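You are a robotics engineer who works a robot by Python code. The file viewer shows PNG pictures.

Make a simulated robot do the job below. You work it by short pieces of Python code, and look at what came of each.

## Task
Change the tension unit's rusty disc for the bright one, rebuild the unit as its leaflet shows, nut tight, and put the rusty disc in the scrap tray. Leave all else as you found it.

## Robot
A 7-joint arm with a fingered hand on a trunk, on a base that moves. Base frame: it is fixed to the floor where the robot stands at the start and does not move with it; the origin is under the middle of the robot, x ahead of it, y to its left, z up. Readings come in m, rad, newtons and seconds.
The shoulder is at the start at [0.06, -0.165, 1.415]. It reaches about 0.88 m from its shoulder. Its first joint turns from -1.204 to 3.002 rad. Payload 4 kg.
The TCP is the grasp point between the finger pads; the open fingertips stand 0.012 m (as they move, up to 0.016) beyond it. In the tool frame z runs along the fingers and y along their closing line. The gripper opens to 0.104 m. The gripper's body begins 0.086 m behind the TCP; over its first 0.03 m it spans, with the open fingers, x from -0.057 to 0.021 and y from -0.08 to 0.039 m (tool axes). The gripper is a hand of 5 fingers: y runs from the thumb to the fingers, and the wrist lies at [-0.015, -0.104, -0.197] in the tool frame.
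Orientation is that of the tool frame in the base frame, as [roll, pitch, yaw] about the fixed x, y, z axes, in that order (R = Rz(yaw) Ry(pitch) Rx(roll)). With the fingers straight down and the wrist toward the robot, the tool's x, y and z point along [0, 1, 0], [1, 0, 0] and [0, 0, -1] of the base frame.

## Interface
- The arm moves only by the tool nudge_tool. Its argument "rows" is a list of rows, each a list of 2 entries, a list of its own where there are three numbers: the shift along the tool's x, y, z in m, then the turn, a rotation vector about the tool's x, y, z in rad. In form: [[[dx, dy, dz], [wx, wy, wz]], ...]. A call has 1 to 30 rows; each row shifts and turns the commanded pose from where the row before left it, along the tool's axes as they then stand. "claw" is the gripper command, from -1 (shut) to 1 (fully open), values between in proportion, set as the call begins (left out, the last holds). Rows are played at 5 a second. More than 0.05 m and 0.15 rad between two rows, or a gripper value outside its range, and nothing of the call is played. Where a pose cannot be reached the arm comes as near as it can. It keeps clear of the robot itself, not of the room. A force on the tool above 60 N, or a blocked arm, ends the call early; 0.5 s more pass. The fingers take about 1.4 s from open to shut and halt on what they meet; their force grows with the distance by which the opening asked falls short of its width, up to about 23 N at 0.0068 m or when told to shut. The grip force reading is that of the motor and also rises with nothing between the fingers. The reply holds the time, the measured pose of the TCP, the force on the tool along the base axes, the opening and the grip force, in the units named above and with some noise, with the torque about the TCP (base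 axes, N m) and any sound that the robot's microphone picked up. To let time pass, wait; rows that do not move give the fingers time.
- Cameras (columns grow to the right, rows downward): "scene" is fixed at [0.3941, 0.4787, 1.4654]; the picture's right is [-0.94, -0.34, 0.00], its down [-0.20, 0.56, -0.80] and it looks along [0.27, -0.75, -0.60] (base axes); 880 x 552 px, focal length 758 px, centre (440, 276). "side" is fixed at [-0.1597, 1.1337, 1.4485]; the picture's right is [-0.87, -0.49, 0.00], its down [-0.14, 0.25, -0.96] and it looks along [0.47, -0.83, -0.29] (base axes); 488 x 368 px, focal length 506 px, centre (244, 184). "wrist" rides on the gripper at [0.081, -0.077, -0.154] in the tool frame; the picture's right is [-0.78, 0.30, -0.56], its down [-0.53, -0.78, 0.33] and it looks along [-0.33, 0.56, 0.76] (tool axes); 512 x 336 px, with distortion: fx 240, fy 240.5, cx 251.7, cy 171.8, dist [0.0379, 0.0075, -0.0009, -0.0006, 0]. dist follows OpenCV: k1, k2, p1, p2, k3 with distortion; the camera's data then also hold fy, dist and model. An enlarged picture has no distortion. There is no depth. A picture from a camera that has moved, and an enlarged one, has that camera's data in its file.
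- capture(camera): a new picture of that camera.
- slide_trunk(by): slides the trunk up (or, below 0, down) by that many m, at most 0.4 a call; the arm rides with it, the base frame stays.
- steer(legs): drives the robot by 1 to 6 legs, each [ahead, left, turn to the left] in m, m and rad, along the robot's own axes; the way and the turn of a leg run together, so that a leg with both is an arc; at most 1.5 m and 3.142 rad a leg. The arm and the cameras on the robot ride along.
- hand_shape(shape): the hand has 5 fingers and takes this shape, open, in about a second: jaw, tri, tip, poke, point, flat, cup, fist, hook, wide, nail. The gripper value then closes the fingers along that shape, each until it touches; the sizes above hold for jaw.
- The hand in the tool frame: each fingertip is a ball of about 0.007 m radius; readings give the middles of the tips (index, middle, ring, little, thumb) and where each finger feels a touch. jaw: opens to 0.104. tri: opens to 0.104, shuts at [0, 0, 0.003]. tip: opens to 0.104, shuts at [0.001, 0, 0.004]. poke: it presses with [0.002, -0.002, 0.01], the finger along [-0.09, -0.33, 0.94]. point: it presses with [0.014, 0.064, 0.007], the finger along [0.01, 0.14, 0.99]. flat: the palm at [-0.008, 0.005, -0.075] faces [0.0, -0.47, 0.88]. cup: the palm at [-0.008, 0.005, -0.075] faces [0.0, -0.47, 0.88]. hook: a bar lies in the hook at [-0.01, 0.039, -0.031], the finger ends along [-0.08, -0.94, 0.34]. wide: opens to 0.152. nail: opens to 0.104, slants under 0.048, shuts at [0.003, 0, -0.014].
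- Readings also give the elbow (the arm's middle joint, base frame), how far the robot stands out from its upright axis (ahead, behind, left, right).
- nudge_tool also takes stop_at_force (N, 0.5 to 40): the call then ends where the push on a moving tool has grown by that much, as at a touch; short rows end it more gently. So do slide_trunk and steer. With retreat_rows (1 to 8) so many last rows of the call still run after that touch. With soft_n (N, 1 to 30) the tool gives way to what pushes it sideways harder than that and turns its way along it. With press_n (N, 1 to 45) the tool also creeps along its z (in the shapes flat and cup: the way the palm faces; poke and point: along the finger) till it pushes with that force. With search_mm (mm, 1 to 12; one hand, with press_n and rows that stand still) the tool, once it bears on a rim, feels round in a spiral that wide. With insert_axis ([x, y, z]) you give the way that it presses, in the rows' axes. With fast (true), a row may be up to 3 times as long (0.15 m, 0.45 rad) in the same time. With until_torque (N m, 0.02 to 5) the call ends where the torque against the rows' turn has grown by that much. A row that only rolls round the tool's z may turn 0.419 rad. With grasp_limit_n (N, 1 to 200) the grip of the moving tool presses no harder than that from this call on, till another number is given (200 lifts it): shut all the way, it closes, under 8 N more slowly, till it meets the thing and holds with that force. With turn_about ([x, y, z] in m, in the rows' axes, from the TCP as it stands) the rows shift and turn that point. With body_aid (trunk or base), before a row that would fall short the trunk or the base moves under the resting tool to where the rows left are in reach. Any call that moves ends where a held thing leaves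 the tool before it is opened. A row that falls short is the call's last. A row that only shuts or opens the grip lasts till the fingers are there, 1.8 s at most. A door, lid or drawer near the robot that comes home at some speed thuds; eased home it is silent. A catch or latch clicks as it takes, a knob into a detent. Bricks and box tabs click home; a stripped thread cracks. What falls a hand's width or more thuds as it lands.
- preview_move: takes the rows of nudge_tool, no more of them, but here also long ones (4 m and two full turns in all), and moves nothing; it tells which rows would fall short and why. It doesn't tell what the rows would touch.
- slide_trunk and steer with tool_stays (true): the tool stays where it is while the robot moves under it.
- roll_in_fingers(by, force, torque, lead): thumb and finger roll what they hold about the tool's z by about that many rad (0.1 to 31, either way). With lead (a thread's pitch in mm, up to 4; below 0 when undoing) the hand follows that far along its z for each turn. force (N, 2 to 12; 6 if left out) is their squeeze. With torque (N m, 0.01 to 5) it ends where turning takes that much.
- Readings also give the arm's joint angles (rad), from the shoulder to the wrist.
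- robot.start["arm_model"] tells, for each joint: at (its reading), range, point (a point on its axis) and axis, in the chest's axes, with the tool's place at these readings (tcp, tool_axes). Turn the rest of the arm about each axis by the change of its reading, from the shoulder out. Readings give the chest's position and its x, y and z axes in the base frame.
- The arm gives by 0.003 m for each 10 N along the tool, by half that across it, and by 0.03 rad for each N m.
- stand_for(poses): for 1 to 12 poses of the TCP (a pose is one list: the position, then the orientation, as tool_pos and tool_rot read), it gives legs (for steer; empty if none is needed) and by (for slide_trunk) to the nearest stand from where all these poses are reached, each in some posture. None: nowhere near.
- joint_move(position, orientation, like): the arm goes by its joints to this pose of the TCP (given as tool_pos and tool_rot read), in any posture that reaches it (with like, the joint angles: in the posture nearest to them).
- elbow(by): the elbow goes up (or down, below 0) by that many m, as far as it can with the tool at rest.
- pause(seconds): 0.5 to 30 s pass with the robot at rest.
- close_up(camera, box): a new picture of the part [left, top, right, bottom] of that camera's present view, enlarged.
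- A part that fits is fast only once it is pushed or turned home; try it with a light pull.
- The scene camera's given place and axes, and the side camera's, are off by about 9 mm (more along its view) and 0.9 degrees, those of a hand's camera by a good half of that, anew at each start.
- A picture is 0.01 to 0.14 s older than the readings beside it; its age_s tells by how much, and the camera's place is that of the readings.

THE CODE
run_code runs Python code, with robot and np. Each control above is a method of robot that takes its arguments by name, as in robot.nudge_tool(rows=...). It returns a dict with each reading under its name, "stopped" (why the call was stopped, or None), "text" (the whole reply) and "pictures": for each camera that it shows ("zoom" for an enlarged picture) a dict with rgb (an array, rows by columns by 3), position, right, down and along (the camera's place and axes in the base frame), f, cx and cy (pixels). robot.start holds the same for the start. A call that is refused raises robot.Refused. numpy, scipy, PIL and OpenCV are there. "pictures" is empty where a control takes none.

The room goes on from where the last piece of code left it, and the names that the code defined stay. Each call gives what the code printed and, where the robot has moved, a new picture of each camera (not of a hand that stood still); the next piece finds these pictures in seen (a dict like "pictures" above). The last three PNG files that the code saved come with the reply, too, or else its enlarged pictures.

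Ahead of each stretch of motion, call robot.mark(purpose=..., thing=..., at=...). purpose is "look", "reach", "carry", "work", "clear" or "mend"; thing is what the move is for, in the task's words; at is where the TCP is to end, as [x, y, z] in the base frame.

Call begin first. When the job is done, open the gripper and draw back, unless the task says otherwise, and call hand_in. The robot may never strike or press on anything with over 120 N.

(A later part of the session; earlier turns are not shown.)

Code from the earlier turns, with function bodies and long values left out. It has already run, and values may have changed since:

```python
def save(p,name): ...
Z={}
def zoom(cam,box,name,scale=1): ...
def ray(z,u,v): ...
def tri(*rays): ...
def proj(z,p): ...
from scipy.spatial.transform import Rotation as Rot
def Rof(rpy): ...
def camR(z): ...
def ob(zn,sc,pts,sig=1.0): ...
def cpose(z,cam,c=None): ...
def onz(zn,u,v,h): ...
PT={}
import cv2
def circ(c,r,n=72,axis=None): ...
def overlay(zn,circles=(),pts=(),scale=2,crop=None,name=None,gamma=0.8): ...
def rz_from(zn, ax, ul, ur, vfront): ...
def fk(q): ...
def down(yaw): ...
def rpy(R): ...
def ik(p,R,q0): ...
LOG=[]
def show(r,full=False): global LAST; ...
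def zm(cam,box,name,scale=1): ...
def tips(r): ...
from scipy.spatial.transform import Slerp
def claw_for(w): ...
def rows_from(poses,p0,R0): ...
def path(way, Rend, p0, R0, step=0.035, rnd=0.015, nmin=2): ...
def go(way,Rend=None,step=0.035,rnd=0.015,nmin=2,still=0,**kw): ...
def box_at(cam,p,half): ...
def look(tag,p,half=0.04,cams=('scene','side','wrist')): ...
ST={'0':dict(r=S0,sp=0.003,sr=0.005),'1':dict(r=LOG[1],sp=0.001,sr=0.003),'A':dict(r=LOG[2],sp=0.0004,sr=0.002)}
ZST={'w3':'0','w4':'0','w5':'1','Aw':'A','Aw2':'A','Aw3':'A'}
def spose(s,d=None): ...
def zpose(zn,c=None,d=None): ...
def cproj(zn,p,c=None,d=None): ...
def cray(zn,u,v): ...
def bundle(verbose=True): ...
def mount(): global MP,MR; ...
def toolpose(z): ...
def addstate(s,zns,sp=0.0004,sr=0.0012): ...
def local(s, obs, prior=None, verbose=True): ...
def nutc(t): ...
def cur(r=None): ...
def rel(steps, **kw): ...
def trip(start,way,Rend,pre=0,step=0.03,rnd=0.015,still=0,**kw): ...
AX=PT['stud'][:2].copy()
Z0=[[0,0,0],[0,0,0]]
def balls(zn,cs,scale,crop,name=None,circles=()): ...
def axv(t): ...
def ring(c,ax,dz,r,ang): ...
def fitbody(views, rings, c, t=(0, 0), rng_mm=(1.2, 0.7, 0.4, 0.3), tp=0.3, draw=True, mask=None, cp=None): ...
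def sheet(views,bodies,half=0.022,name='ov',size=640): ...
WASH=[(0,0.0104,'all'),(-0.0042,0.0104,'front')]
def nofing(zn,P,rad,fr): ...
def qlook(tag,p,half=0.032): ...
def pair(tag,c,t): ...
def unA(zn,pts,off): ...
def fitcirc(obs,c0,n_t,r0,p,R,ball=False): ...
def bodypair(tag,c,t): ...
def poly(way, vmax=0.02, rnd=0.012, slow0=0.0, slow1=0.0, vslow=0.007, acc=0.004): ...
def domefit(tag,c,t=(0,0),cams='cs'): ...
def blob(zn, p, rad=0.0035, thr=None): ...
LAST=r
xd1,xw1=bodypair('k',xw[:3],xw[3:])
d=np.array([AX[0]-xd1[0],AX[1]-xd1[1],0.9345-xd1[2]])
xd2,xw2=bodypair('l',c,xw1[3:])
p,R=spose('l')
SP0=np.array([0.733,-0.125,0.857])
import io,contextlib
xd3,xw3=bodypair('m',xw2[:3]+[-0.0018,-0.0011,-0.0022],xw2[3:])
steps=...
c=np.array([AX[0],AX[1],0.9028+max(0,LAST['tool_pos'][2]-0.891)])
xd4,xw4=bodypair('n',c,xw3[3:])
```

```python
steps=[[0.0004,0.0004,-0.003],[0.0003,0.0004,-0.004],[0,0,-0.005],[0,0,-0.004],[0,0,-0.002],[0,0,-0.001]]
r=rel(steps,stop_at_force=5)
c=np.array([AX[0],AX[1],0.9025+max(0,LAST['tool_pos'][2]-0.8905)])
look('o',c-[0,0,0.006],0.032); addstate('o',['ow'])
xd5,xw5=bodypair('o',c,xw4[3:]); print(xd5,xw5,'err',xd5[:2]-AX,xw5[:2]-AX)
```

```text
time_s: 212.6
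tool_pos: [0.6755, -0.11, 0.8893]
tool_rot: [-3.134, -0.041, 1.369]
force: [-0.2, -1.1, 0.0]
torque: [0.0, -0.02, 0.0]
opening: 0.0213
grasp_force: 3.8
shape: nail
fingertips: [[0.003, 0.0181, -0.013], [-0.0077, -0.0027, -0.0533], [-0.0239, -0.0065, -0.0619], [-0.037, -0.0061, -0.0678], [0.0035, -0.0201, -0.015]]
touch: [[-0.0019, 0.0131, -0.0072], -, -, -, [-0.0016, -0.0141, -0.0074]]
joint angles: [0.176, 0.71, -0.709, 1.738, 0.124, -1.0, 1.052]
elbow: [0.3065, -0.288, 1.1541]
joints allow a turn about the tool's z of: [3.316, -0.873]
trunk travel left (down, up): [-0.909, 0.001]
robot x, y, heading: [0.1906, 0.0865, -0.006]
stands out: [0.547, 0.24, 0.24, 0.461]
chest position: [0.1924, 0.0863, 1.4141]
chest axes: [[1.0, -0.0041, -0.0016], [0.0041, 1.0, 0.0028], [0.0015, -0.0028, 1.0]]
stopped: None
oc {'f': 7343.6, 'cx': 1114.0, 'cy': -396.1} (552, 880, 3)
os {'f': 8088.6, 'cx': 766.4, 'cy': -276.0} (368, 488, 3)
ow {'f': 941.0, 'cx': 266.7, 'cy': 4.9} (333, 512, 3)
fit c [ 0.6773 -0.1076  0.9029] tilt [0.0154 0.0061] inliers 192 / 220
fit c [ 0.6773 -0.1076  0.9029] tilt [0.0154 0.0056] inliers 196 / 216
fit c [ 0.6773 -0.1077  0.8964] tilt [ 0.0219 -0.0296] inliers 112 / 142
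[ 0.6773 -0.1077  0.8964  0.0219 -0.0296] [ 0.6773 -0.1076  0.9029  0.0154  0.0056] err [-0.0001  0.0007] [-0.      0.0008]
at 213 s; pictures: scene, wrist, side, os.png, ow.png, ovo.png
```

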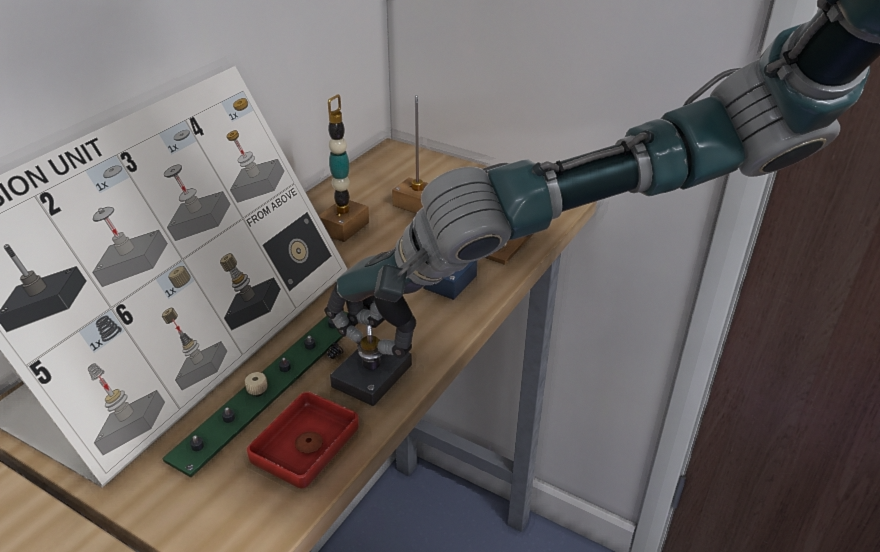

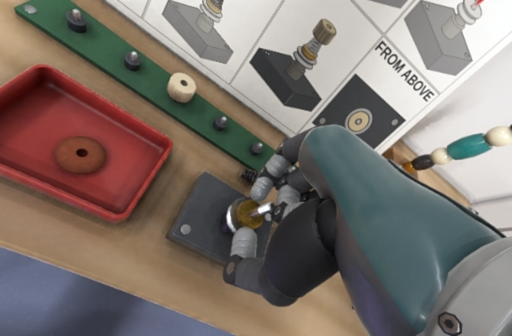

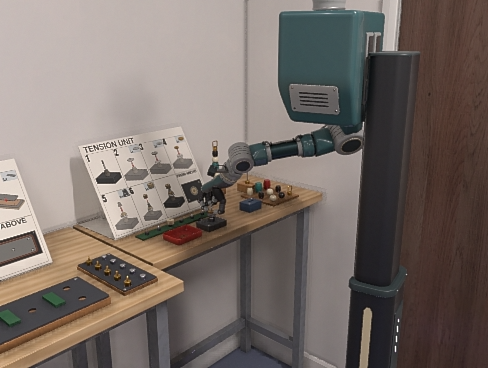

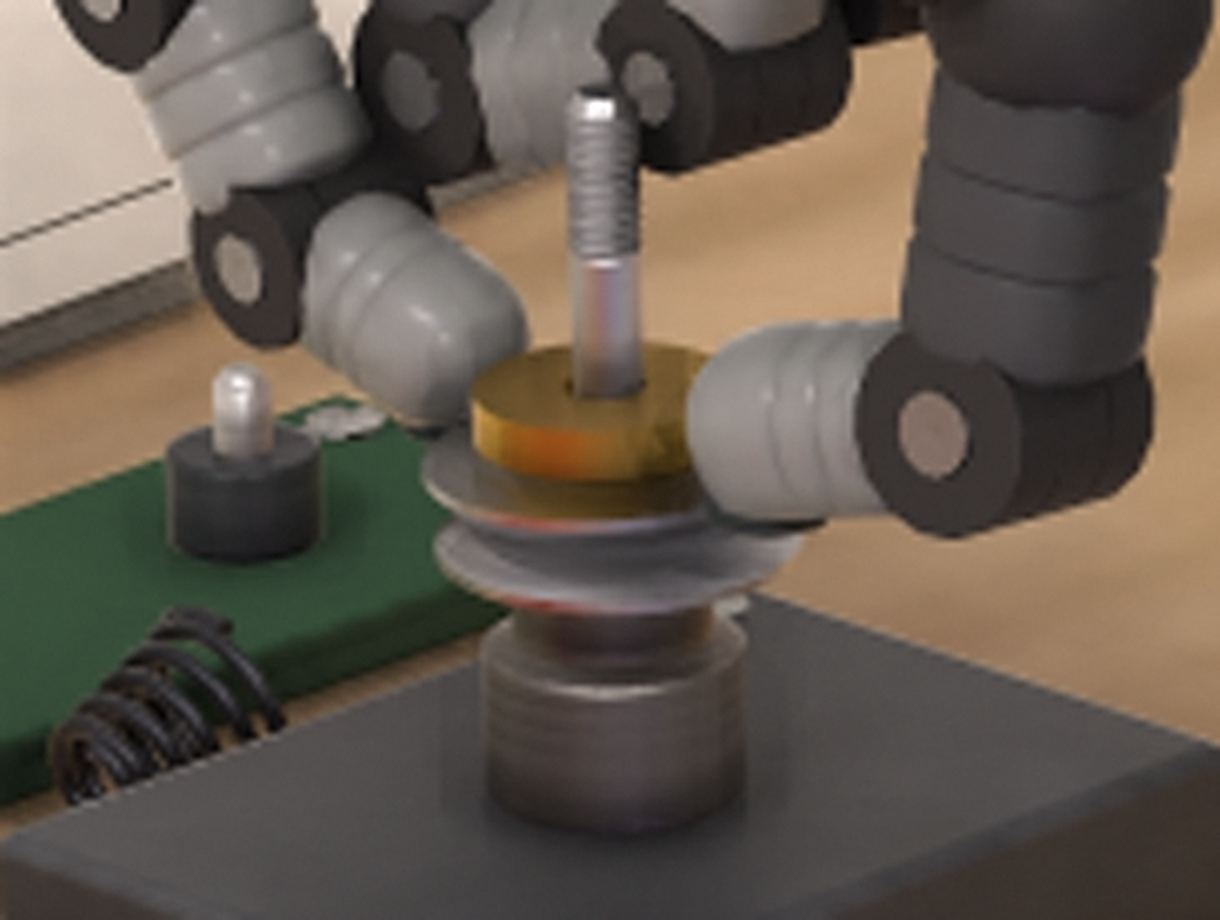

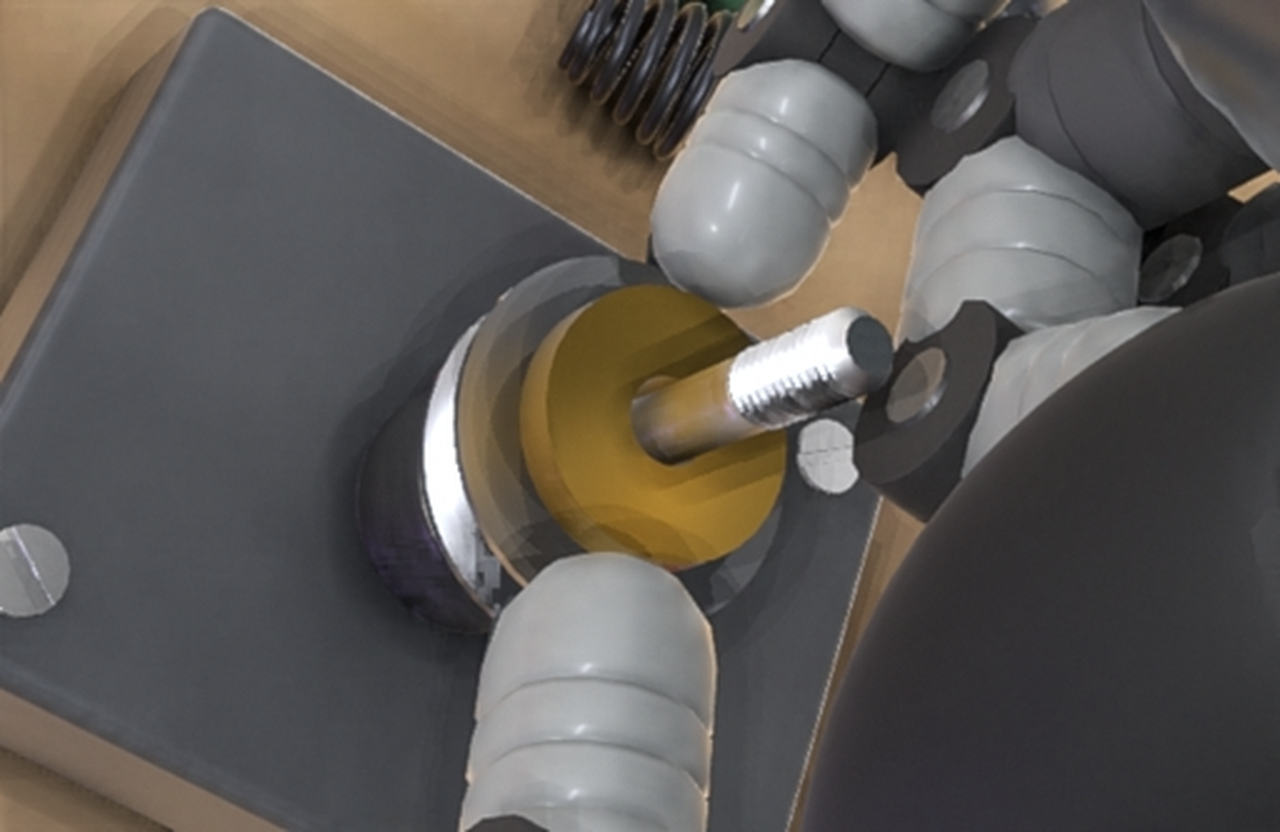

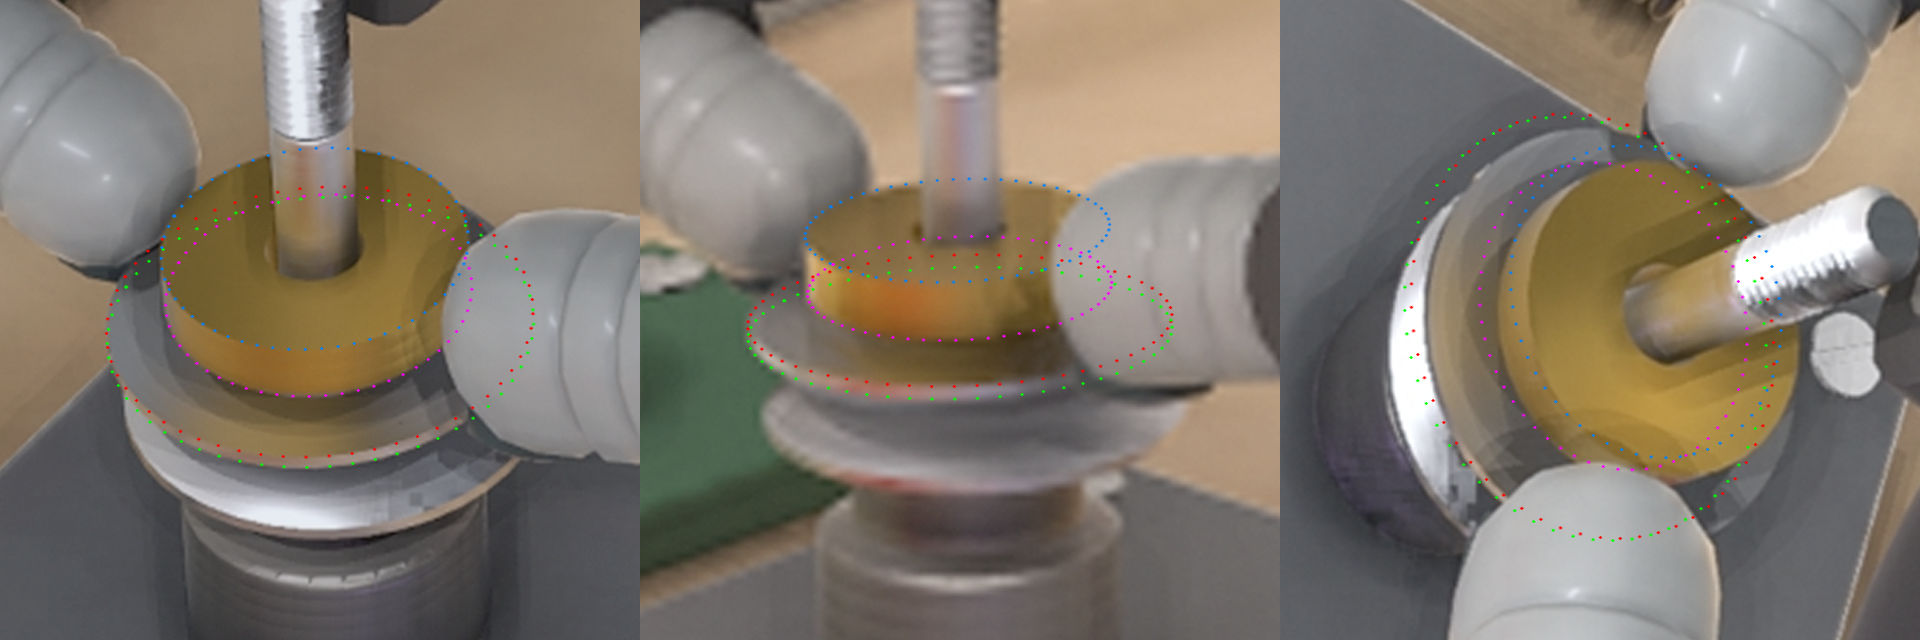

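```python
robot.mark(purpose="clear",thing="upper disc with the washer on it",at=[0.6757,-0.1103,0.8893])
r=show(robot.nudge_tool(rows=[Z0],claw=claw_for(0.037)))
c=np.array([AX[0],AX[1],0.9021])
look('p',c-[0,0,0.006],0.032); addstate('p',['pw'])
xd6,xw6=bodypair('p',c,[0,0]); print(xd6,xw6,'err',xd6[:2]-AX,xw6[:2]-AX)
```

```text
time_s: 214.2
tool_pos: [0.6756, -0.1096, 0.8895]
tool_rot: [-3.134, -0.041, 1.369]
force: [0.8, -0.9, -0.1]
mean force: [0.19, 0.18, -0.09]
torque: [-0.01, 0.01, -0.01]
opening: 0.0371
grasp_force: 0.0
shape: nail
fingertips: [[0.0023, 0.0265, -0.0143], [-0.0078, -0.0037, -0.048], [-0.0251, -0.0071, -0.0557], [-0.0373, -0.0086, -0.0618], [0.0005, -0.0269, -0.0155]]
joint angles: [0.176, 0.71, -0.709, 1.738, 0.126, -1.002, 1.052]
elbow: [0.3065, -0.288, 1.1541]
joints allow a turn about the tool's z of: [3.316, -0.873]
trunk travel left (down, up): [-0.909, 0.001]
robot x, y, heading: [0.1906, 0.0865, -0.006]
stands out: [0.553, 0.24, 0.24, 0.461]
chest position: [0.1924, 0.0864, 1.4141]
chest axes: [[1.0, -0.0041, -0.0016], [0.0041, 1.0, 0.0027], [0.0015, -0.0028, 1.0]]
pc {'f': 7356.5, 'cx': 1115.2, 'cy': -399.7} (552, 880, 3)
ps {'f': 8088.6, 'cx': 766.4, 'cy': -277.6} (368, 488, 3)
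pw {'f': 943.7, 'cx': 267.0, 'cy': 2.8} (333, 512, 3)
fit c [ 0.677  -0.1077  0.9022] tilt [-0.0001 -0.0001] inliers 204 / 240
fit c [ 0.677  -0.1077  0.9023] tilt [ 0.0007 -0.    ] inliers 203 / 235
fit c [ 0.677  -0.1077  0.8961] tilt [ 0.0017 -0.0099] inliers 136 / 153
[ 0.677  -0.1077  0.8961  0.0017 -0.0099] [ 0.677  -0.1077  0.9023  0.0007 -0.    ] err [-0.0003  0.0007] [-0.0003  0.0007]
at 214 s; pictures: scene, wrist, side, ps.png, pw.png, ovp.png
```

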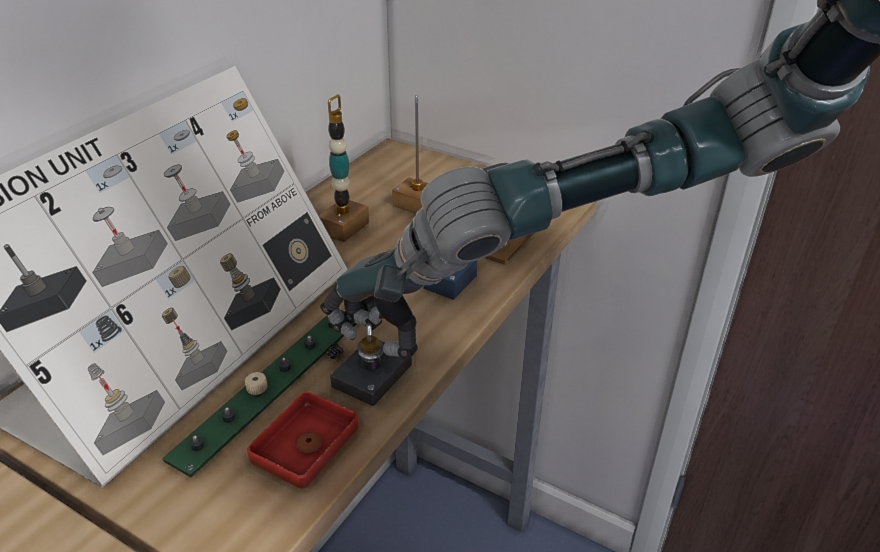

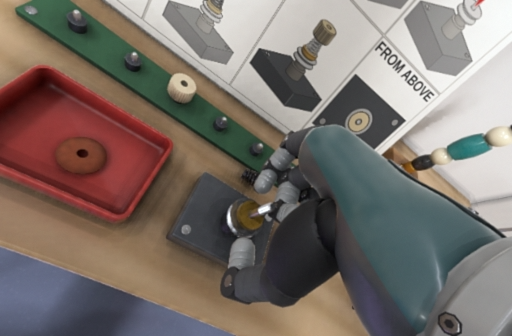

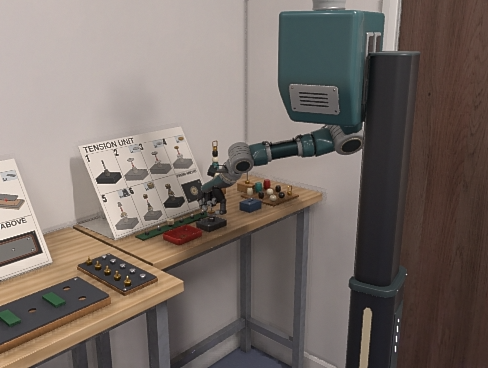

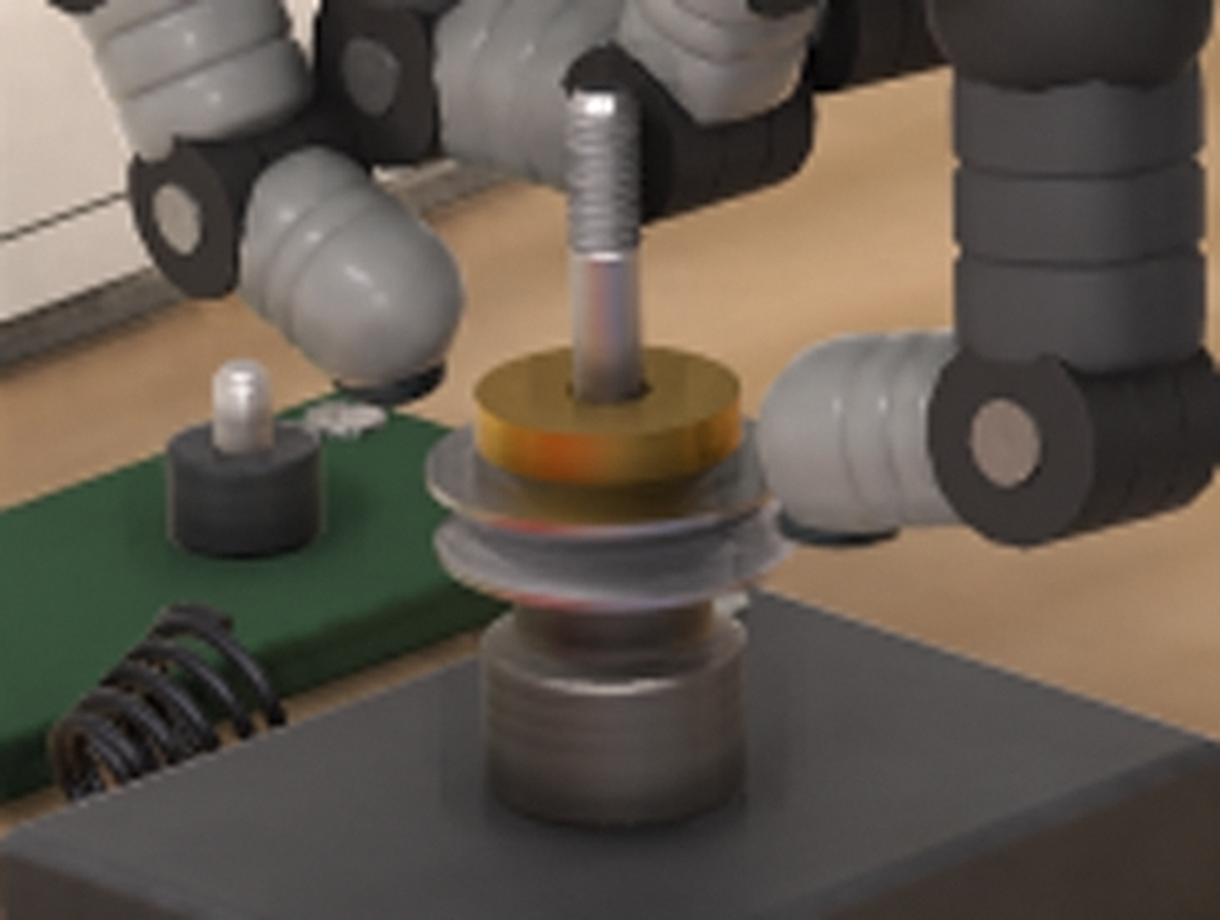

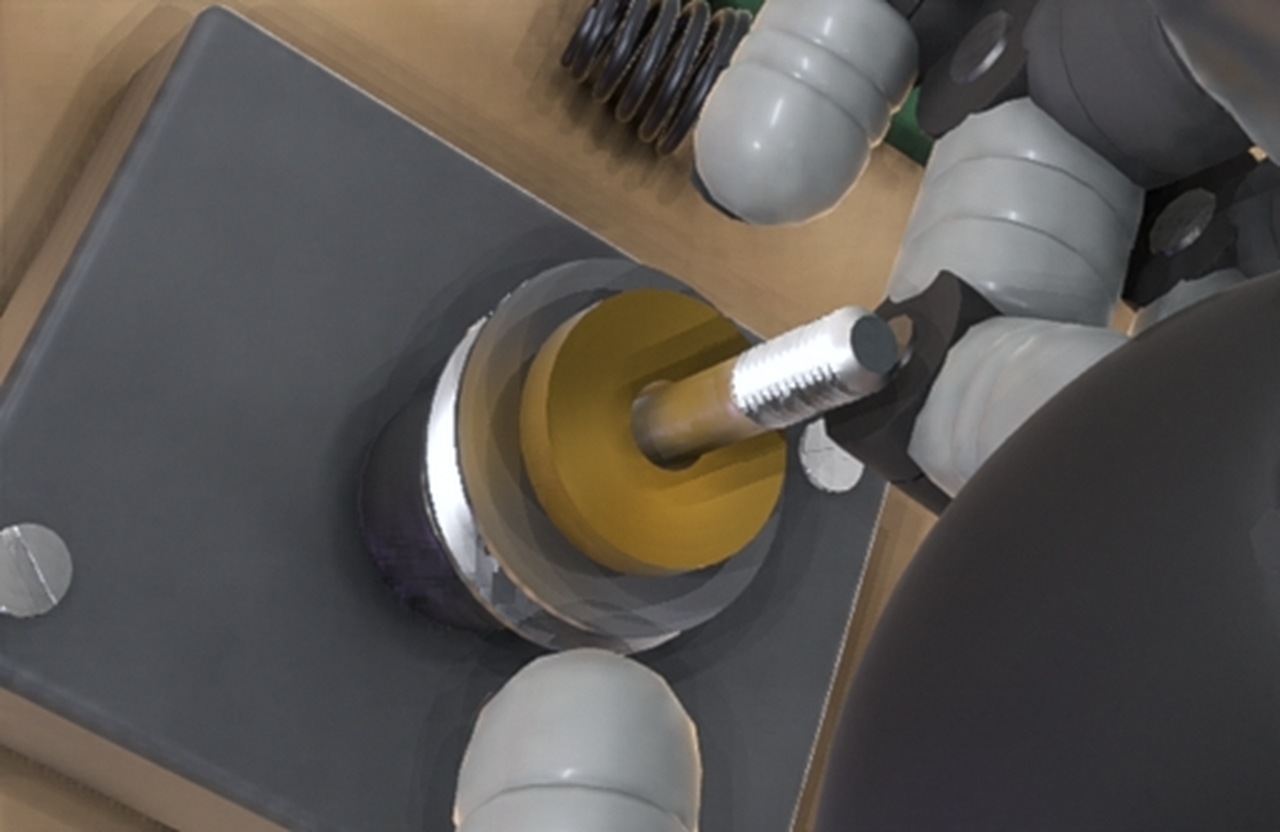

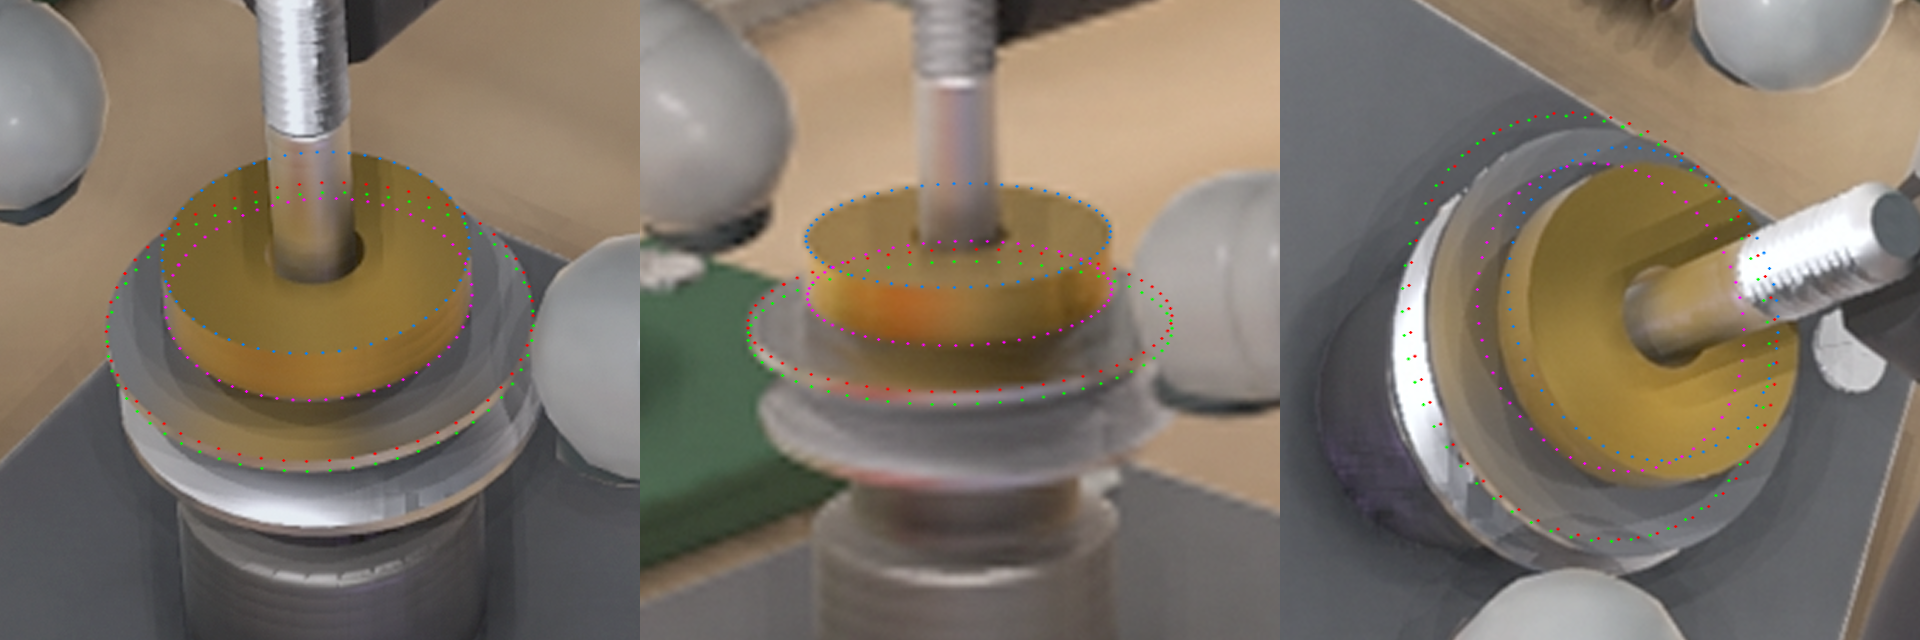

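```python
for l in LOG:
    if l.get('shape')=='tip' and l['time_s']>95:
        print(l['time_s'],np.round(l['tool_pos'],4),l['opening'],l['grasp_force'],l['fingertips'][0],l['fingertips'][1],l['fingertips'][4],[t for t in (l.get('touch') or []) if t is not None], l.get('stopped'))
print(WASH)
from PIL import Image
Image.open('spc.png').save('v1.png')
```

```text
124.1 [ 0.678  -0.1092  0.9401] 0.0143 8.3 [0.0001, 0.0153, 0.0048] [-0.0077, -0.0021, -0.0595] [-0.0012, -0.0174, 0.0032] [[0.0, 0.01, 0.0038], [0.0002, -0.0121, 0.0032]] it has come off its thread and is still held
130.2 [ 0.7817 -0.0351  0.892 ] 0.013 23.1 [0.0008, 0.0139, 0.0032] [-0.0077, -0.0021, -0.0595] [0.0002, -0.0154, 0.0029] [[0.0008, 0.0108, 0.004], [0.001, -0.0118, 0.0033]] None
132.0 [ 0.7843 -0.0353  0.8767] 0.0131 22.9 [0.0008, 0.0139, 0.0032] [-0.0077, -0.0021, -0.0595] [0.0031, -0.016, 0.0029] [[0.0015, 0.0097, 0.0038], [0.0031, -0.0122, 0.0027]] None
136.3 [ 0.6776 -0.1098  0.9139] 0.0343 0.1 [0.0008, 0.024, 0.0045] [-0.0092, -0.0037, -0.0481] [-0.0003, -0.024, 0.0037] [] None
138.1 [ 0.6771 -0.1105  0.9162] 0.0084 5.3 [0.0005, 0.0107, 0.0041] [-0.0089, -0.0038, -0.0516] [-0.0002, -0.0139, 0.0034] [[0.0007, 0.0066, 0.0053], [0.0003, -0.0091, 0.0051]] None
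140.4 [ 0.7501 -0.0913  0.9385] 0.0001 0.3 [0.001, 0.0057, 0.005] [-0.0082, -0.0046, -0.047] [0.0006, -0.0075, 0.0034] [] stopped in row 10: the held thing left the tool; the commanded pose is now the measured one
145.6 [ 0.6766 -0.111   0.8996] 0.0405 0.0 [-0.0003, 0.0269, 0.0043] [-0.0082, -0.0046, -0.047] [0.0003, -0.0284, 0.0024] [] None
147.8 [ 0.6783 -0.1093  0.8995] 0.0227 4.1 [-0.0002, 0.018, 0.0036] [-0.008, -0.0039, -0.0556] [0.0002, -0.0208, 0.0032] [[0.0006, 0.0133, 0.0017], [-0.0004, -0.0136, 0.0014]] None
149.6 [ 0.6748 -0.1097  0.9081] 0.0174 3.8 [0.0011, 0.0128, 0.0029] [-0.0081, -0.0043, -0.0559] [0.0006, -0.0139, 0.002] [[0.0015, 0.0139, -0.0094], [-0.0012, -0.0113, -0.01]] None
151.6 [ 0.6751 -0.1097  0.9082] 0.0169 4.4 [0.0012, 0.0121, 0.0028] [-0.0081, -0.0043, -0.0559] [-0.0008, -0.0128, 0.0018] [[0.0015, 0.0143, -0.0095], [0.001, -0.0134, -0.0112]] None
152.7 [ 0.6783 -0.1095  0.9015] 0.029 0.1 [-0.0002, 0.0214, 0.0033] [-0.0075, -0.0042, -0.0512] [-0.0004, -0.0226, 0.0034] [] None
[(0, 0.0104, 'all'), (-0.0042, 0.0104, 'front')]
at 214 s; pictures: v1.png
```

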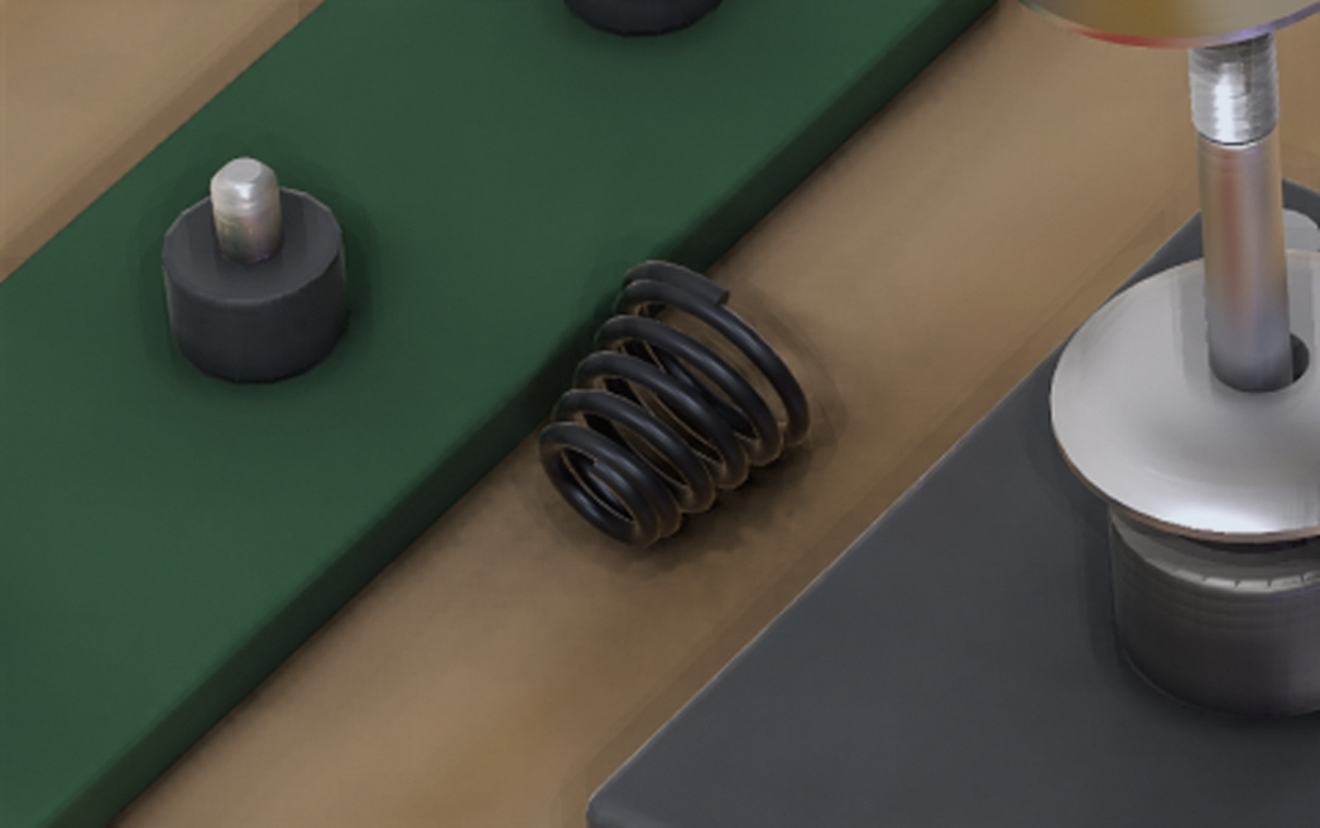

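```python
EX=np.array([np.cos(-0.2),np.sin(-0.2),0]); EY=np.array([-EX[1],EX[0],0]); EZ=np.array([0,0,1.])
def tab(p): q=np.array(p)-[AX[0],AX[1],0]; return np.array([q@EX,q@EY,q[2]])
def untab(a,b,z): return np.array([AX[0],AX[1],0])+a*EX+b*EY+z*EZ
for n in ['p3','p4','p5','p6','uc1','uc2','uc3','ub2','ub3','ss1','ss2','bb1','bb2','tn','tf']: print(n,tab(PT[n]))
# strip edge (bottom on the table, top), base edge
for nm,u,v,h in [('strip bottom',300,662,0.85),('strip bottom',900,96,0.85),('strip top',150,715,0.8557),('strip top',900,40,0.8557),('base top',700,697,0.868),('base top',1000,414,0.868),('base corner',588,815,0.868),('strip far',150,152,0.8557)]:
    print(nm,tab(onz('spc',u/1.5,v/1.5,h)))
# spring end centres
cn=onz('spc',597/1.5,487/1.5,0.856); cw=onz('spc',718/1.5,355/1.5,0.8586); print(cn,cw,tab(cn),tab(cw),np.linalg.norm(cn-cw))
def rings3(c,a,prof,n=60):
    a=a/np.linalg.norm(a); e1=np.cross(a,[0.3,0.2,1.]); e1/=np.linalg.norm(e1); e2=np.cross(a,e1); t=np.linspace(0,2*np.pi,n)
    return [c+a*s+r*(np.outer(np.cos(t),e1)+np.outer(np.sin(t),e2)) for s,r in prof]
def ovl(views,curves,c,half=0.018,name='ov',size=640):
    ims=[]
    for zn in views:
        o_,_=zpose(zn); hp=Z[zn]['f']*half/np.linalg.norm(c-o_); q=cproj(zn,c); sc=size/(2*hp)
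        A=np.array([[sc,0,-(q[0]-hp)*sc+0.5*sc-0.5],[0,sc,-(q[1]-hp)*sc+0.5*sc-0.5]])
        im=cv2.warpAffine((255*(np.asarray(Z[zn]['rgb'])/255.)**0.6).astype(np.uint8),A,(size,size),flags=cv2.INTER_CUBIC)
        cols=[(255,0,0),(0,255,0),(0,128,255),(255,0,255),(0,255,255),(255,255,0)]
        for k,P in enumerate(curves):
            for a in (cproj(zn,P)-(q-hp))*sc-0.5: cv2.circle(im,(int(a[0]*16),int(a[1]*16)),18,cols[k%6],-1,cv2.LINE_AA,4)
        ims.append(im)
    Image.fromarray(np.hstack(ims)).save(name+'.png')
o=local('l',{'spw':(2.5,{'lwh':(945,820)}),'lw':(2.5,{'lwh':(675,385)}),'ls':(2.5,{'lwh':(580,392)})},verbose=False) if False else None
PT['lwh']=xw2[:3].copy(); local('l',{'lw':(2.5,{'lwh':(675,385)})})
a=(cn-cw)/np.linalg.norm(cn-cw); c=(cn+cw)/2
ovl(['spc','sps','spw'],rings3(c,a,[(-0.0073,0.0086),(0.0073,0.006)]),c)
```

```text
p3 [0.0906 0.0924 0.8701]
p4 [0.0903 0.0464 0.8701]
p5 [0.0901 0.0003 0.8701]
p6 [ 0.0898 -0.0457  0.8701]
uc1 [0.0287 0.0393 0.868 ]
uc2 [-0.0286  0.0386  0.868 ]
uc3 [-0.0292 -0.0391  0.868 ]
ub2 [-0.0286  0.0387  0.85  ]
ub3 [-0.029  -0.0391  0.8501]
ss1 [0.0785 0.2083 0.8556]
ss2 [ 0.1026 -0.0697  0.8557]
bb1 [ 0.0482 -0.3052  0.8813]
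bb2 [ 0.0472 -0.4049  0.8817]
tn [-0.0743 -0.5227  0.85  ]
tf [ 0.3328 -0.5301  0.85  ]
strip bottom [0.0691 0.0232 0.85  ]
strip bottom [ 0.0693 -0.0495  0.85  ]
strip top [0.0704 0.0376 0.8557]
strip top [ 0.0689 -0.0496  0.8557]
base top [0.0296 0.0264 0.868 ]
base top [ 0.0289 -0.0082  0.868 ]
base corner [0.029  0.0398 0.868 ]
strip far [ 0.109  -0.0103  0.8557]
[ 0.7344 -0.1174  0.856 ] [ 0.7309 -0.1307  0.8586] [0.0577 0.0025 0.856 ] [ 0.0569 -0.0112  0.8586] 0.01399395248989022
hand [ 0.6792 -0.1093  0.9285] off [ 0.0003  0.0017 -0.0008 -0.0001  0.     -0.    ] res [-0.7 -0.2]
at 214 s; pictures: ov.png
```

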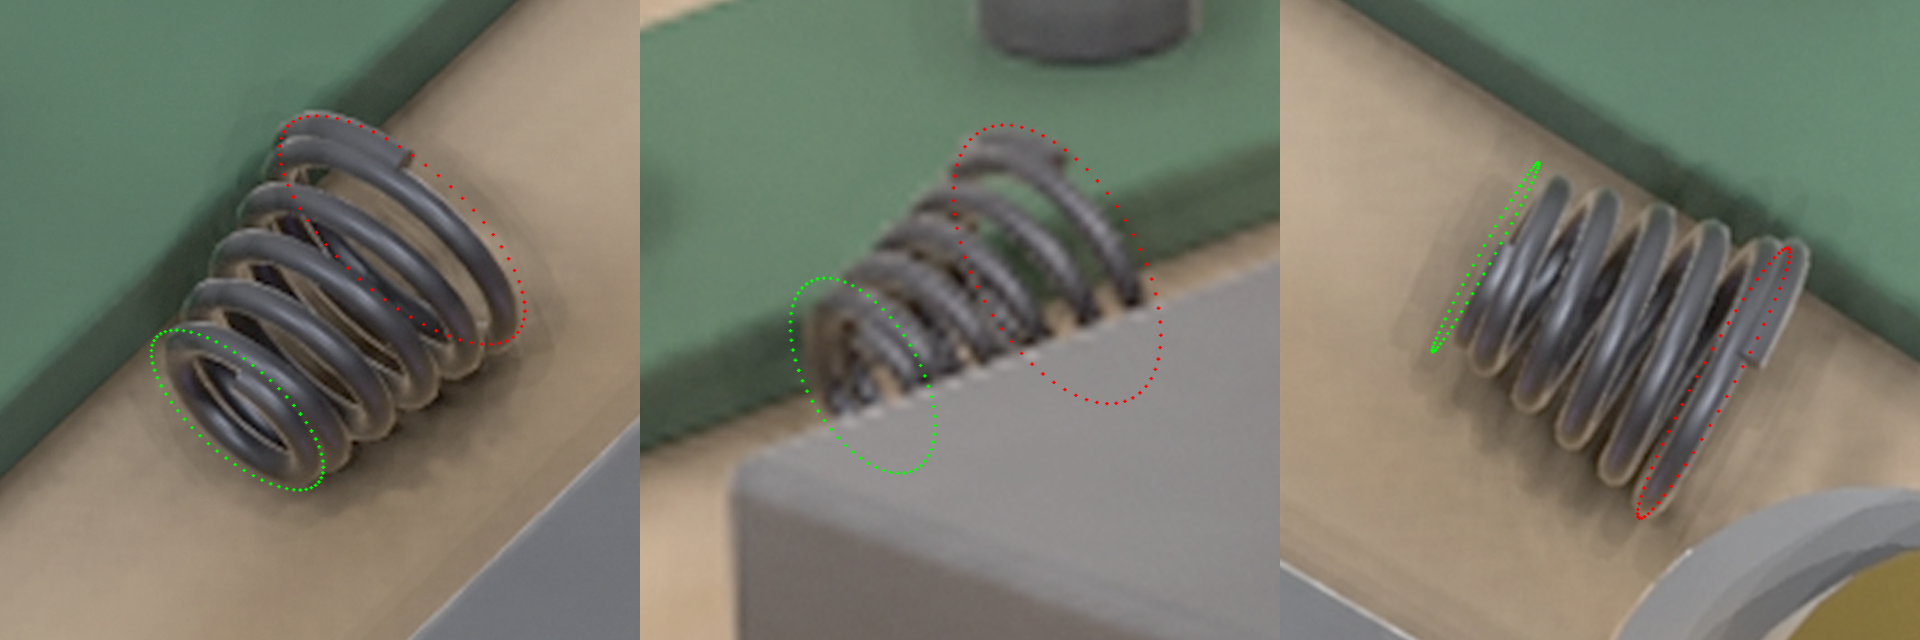

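```python
for s in 'ABEG':
    if s in ST:
        p,R=spose(s)
        for k in ['hi','hm','ht']:
            if s+k in PT: print(s,k,R.T@(PT[s+k]-p), ST[s]['r'].get('fingertips',[0]*5)[0],ST[s]['r'].get('fingertips',[0]*5)[4])
Ry=lambda a:Rot.from_rotvec([0,a,0]).as_matrix(); Rx=lambda a:Rot.from_rotvec([a,0,0]).as_matrix(); Rz=lambda a:Rot.from_rotvec([0,0,a]).as_matrix()
RA=down(-0.2+np.pi/2-0.04)
def lean(phi,yaw=-0.2): return down(yaw)@Ry(-phi)   # phi>0: the hand leans to its +x side
print(RA, lean(0.7)[:,2]@EY)
p0,R0c=cur()
poses=[(p0+[0,0,0.055],R0c),(untab(0.0573,-0.004,0.90),RA),(untab(0.0573,-0.004,0.8625),RA),(untab(0.076,0.023,0.869),RA),(untab(0.076,0.023,0.89),RA),(untab(0.076,0.03,0.89),lean(0.75)),(untab(0.076,0.022,0.866),lean(0.75)),(untab(0.05,0.01,0.945),lean(-0.1)),(untab(0,-0.003,0.938),lean(-0.98)),(untab(0,-0.003,0.912),lean(-0.98))]
print(robot.preview_move(rows=rows_from(poses,p0,R0c))['text'])
```

```text
A hi [ 0.0083  0.0355 -0.0089] [-0.0002, 0.0272, 0.0043] [0.0005, -0.0286, 0.0033]
A hm [-0.0021  0.0033 -0.0305] [-0.0002, 0.0272, 0.0043] [0.0005, -0.0286, 0.0033]
A ht [ 0.0081 -0.0366 -0.0157] [-0.0002, 0.0272, 0.0043] [0.0005, -0.0286, 0.0033]
B hi [ 0.0085  0.0327 -0.0089] [0.0011, 0.0244, 0.0048] [0.0002, -0.026, 0.0029]
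B hm [-0.0022  0.0033 -0.0305] [0.0011, 0.0244, 0.0048] [0.0002, -0.026, 0.0029]
B ht [ 0.008  -0.0352 -0.0161] [0.0011, 0.0244, 0.0048] [0.0002, -0.026, 0.0029]
E hi [ 0.0095  0.0235 -0.008 ] [0.0008, 0.0139, 0.0032] [0.0002, -0.0154, 0.0029]
E ht [ 0.0094 -0.0259 -0.0161] [0.0008, 0.0139, 0.0032] [0.0002, -0.0154, 0.0029]
G hm [-0.0021  0.0033 -0.0305] [0.0008, 0.024, 0.0045] [-0.0003, -0.024, 0.0037]
G ht [ 0.0084 -0.0339 -0.0156] [0.0008, 0.024, 0.0045] [-0.0003, -0.024, 0.0037]
[[-0.9713  0.2377  0.    ]
 [ 0.2377  0.9713  0.    ]
 [ 0.      0.     -1.    ]] -0.6442176872376909
every row is in reach
fingertips at the last pose, as now bent (base frame): [[0.701, -0.127, 0.922], [0.665, -0.154, 0.933], [0.659, -0.169, 0.923], [0.656, -0.181, 0.917], [0.649, -0.118, 0.922]]
at 214 s; pictures: scene, wrist, side
```

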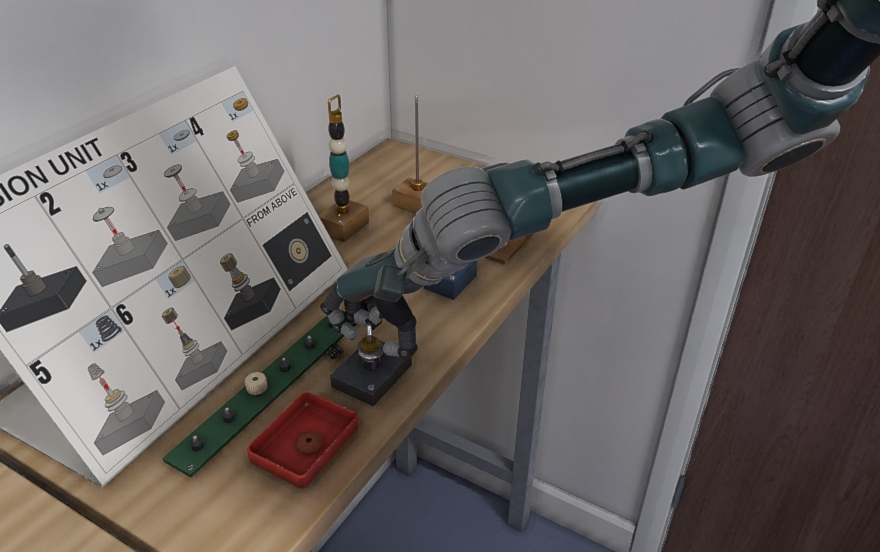

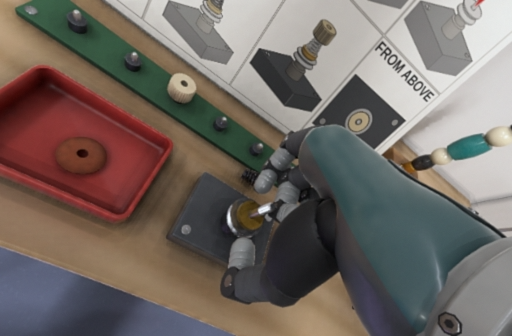

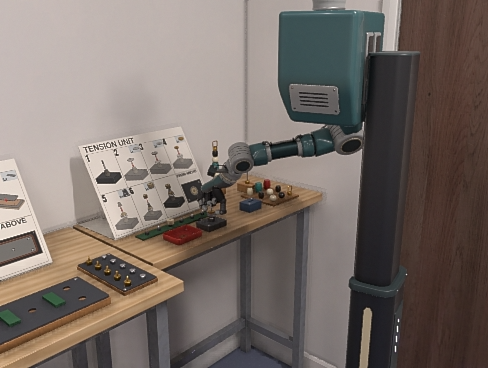

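```python
from scipy.ndimage import gaussian_filter1d
def flow(keys,p0,R0,vlin=0.025,vang=0.135,smooth=0.06,ramp=2.0):
    # keys: (p,R[,speed factor]); one smooth, eased path through them, cut into rows
    K=[(np.array(p0,float),R0,1)]+[(np.array(k[0],float),k[1],k[2] if len(k)>2 else 1) for k in keys]
    T=[0]
    for a,b in zip(K[:-1],K[1:]): T.append(T[-1]+max(np.linalg.norm(b[0]-a[0])/vlin,Rot.from_matrix(a[1].T@b[1]).magnitude()/vang,1e-3)/b[2])
    T=np.array(T); n=int(np.ceil(T[-1]+ramp)); g=np.linspace(-ramp/2,T[-1]+ramp/2,n*40+1); gc=np.clip(g,0,T[-1])
    P=np.stack([np.interp(gc,T,[k[0][i] for k in K]) for i in range(3)],1)
    Q=Slerp(T,Rot.from_matrix([k[1] for k in K]))(gc).as_quat()
    for i in range(1,len(Q)):
        if Q[i]@Q[i-1]<0: Q[i]*=-1
    w=max(1,int(ramp/(g[1]-g[0]))); w+=1-w%2
    from scipy.ndimage import uniform_filter1d
    P=uniform_filter1d(P,w,axis=0,mode='nearest'); Q=uniform_filter1d(Q,w,axis=0,mode='nearest')
    out=[(P[i],Rot.from_quat(Q[i]).as_matrix()) for i in range(40,len(P),40)]; out[-1]=(K[-1][0],K[-1][1]); return out
def go(poses,p0,R0,**kw):
    r=show(robot.nudge_tool(rows=rows_from(poses,p0,R0),**kw)); print('aim',poses[-1][0],'stopped',r['stopped']); return r
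p0=np.array([0.6759,-0.1100,0.8893]); R0c=Rof(LAST['tool_rot'])
H1=untab(0.0573,-0.004,0.900)
sl=Slerp([0,1],Rot.from_matrix([R0c,RA]))
poses=flow([(p0+[0,0,0.05],R0c,0.8),(untab(0.02,-0.003,0.952),sl(0.25).as_matrix()),(untab(0.0573,-0.004,0.945),sl(0.65).as_matrix()),(H1,RA)],p0,R0c)
for p,R in poses: print(np.round(tab(p),4),round(rpy(R)[2],2))
print(robot.preview_move(rows=rows_from(poses,p0,R0c))['text'])
```

```text
[-0.0011 -0.0018  0.8942] 1.37
[-0.0011 -0.0018  0.9089] 1.37
[-0.0007 -0.0018  0.9279] 1.38
[ 0.0029 -0.002   0.9402] 1.44
[ 0.0097 -0.0024  0.9458] 1.57
[ 0.0172 -0.0028  0.9497] 1.7
[ 0.0249 -0.0031  0.9508] 1.83
[ 0.033  -0.0033  0.9496] 1.97
[ 0.0412 -0.0036  0.948 ] 2.1
[ 0.0493 -0.0038  0.9465] 2.23
[ 0.0553 -0.0039  0.9424] 2.37
[ 0.0573 -0.004   0.9336] 2.5
[ 0.0573 -0.004   0.9223] 2.64
[ 0.0573 -0.004   0.9111] 2.77
[ 0.0573 -0.004   0.9028] 2.87
[ 0.0573 -0.004   0.9   ] 2.9
every row is in reach
fingertips at the last pose, as now bent (base frame): [[0.738, -0.099, 0.915], [0.741, -0.13, 0.949], [0.756, -0.137, 0.957], [0.768, -0.141, 0.963], [0.726, -0.15, 0.916]]
at 214 s; pictures: scene, wrist, side
```

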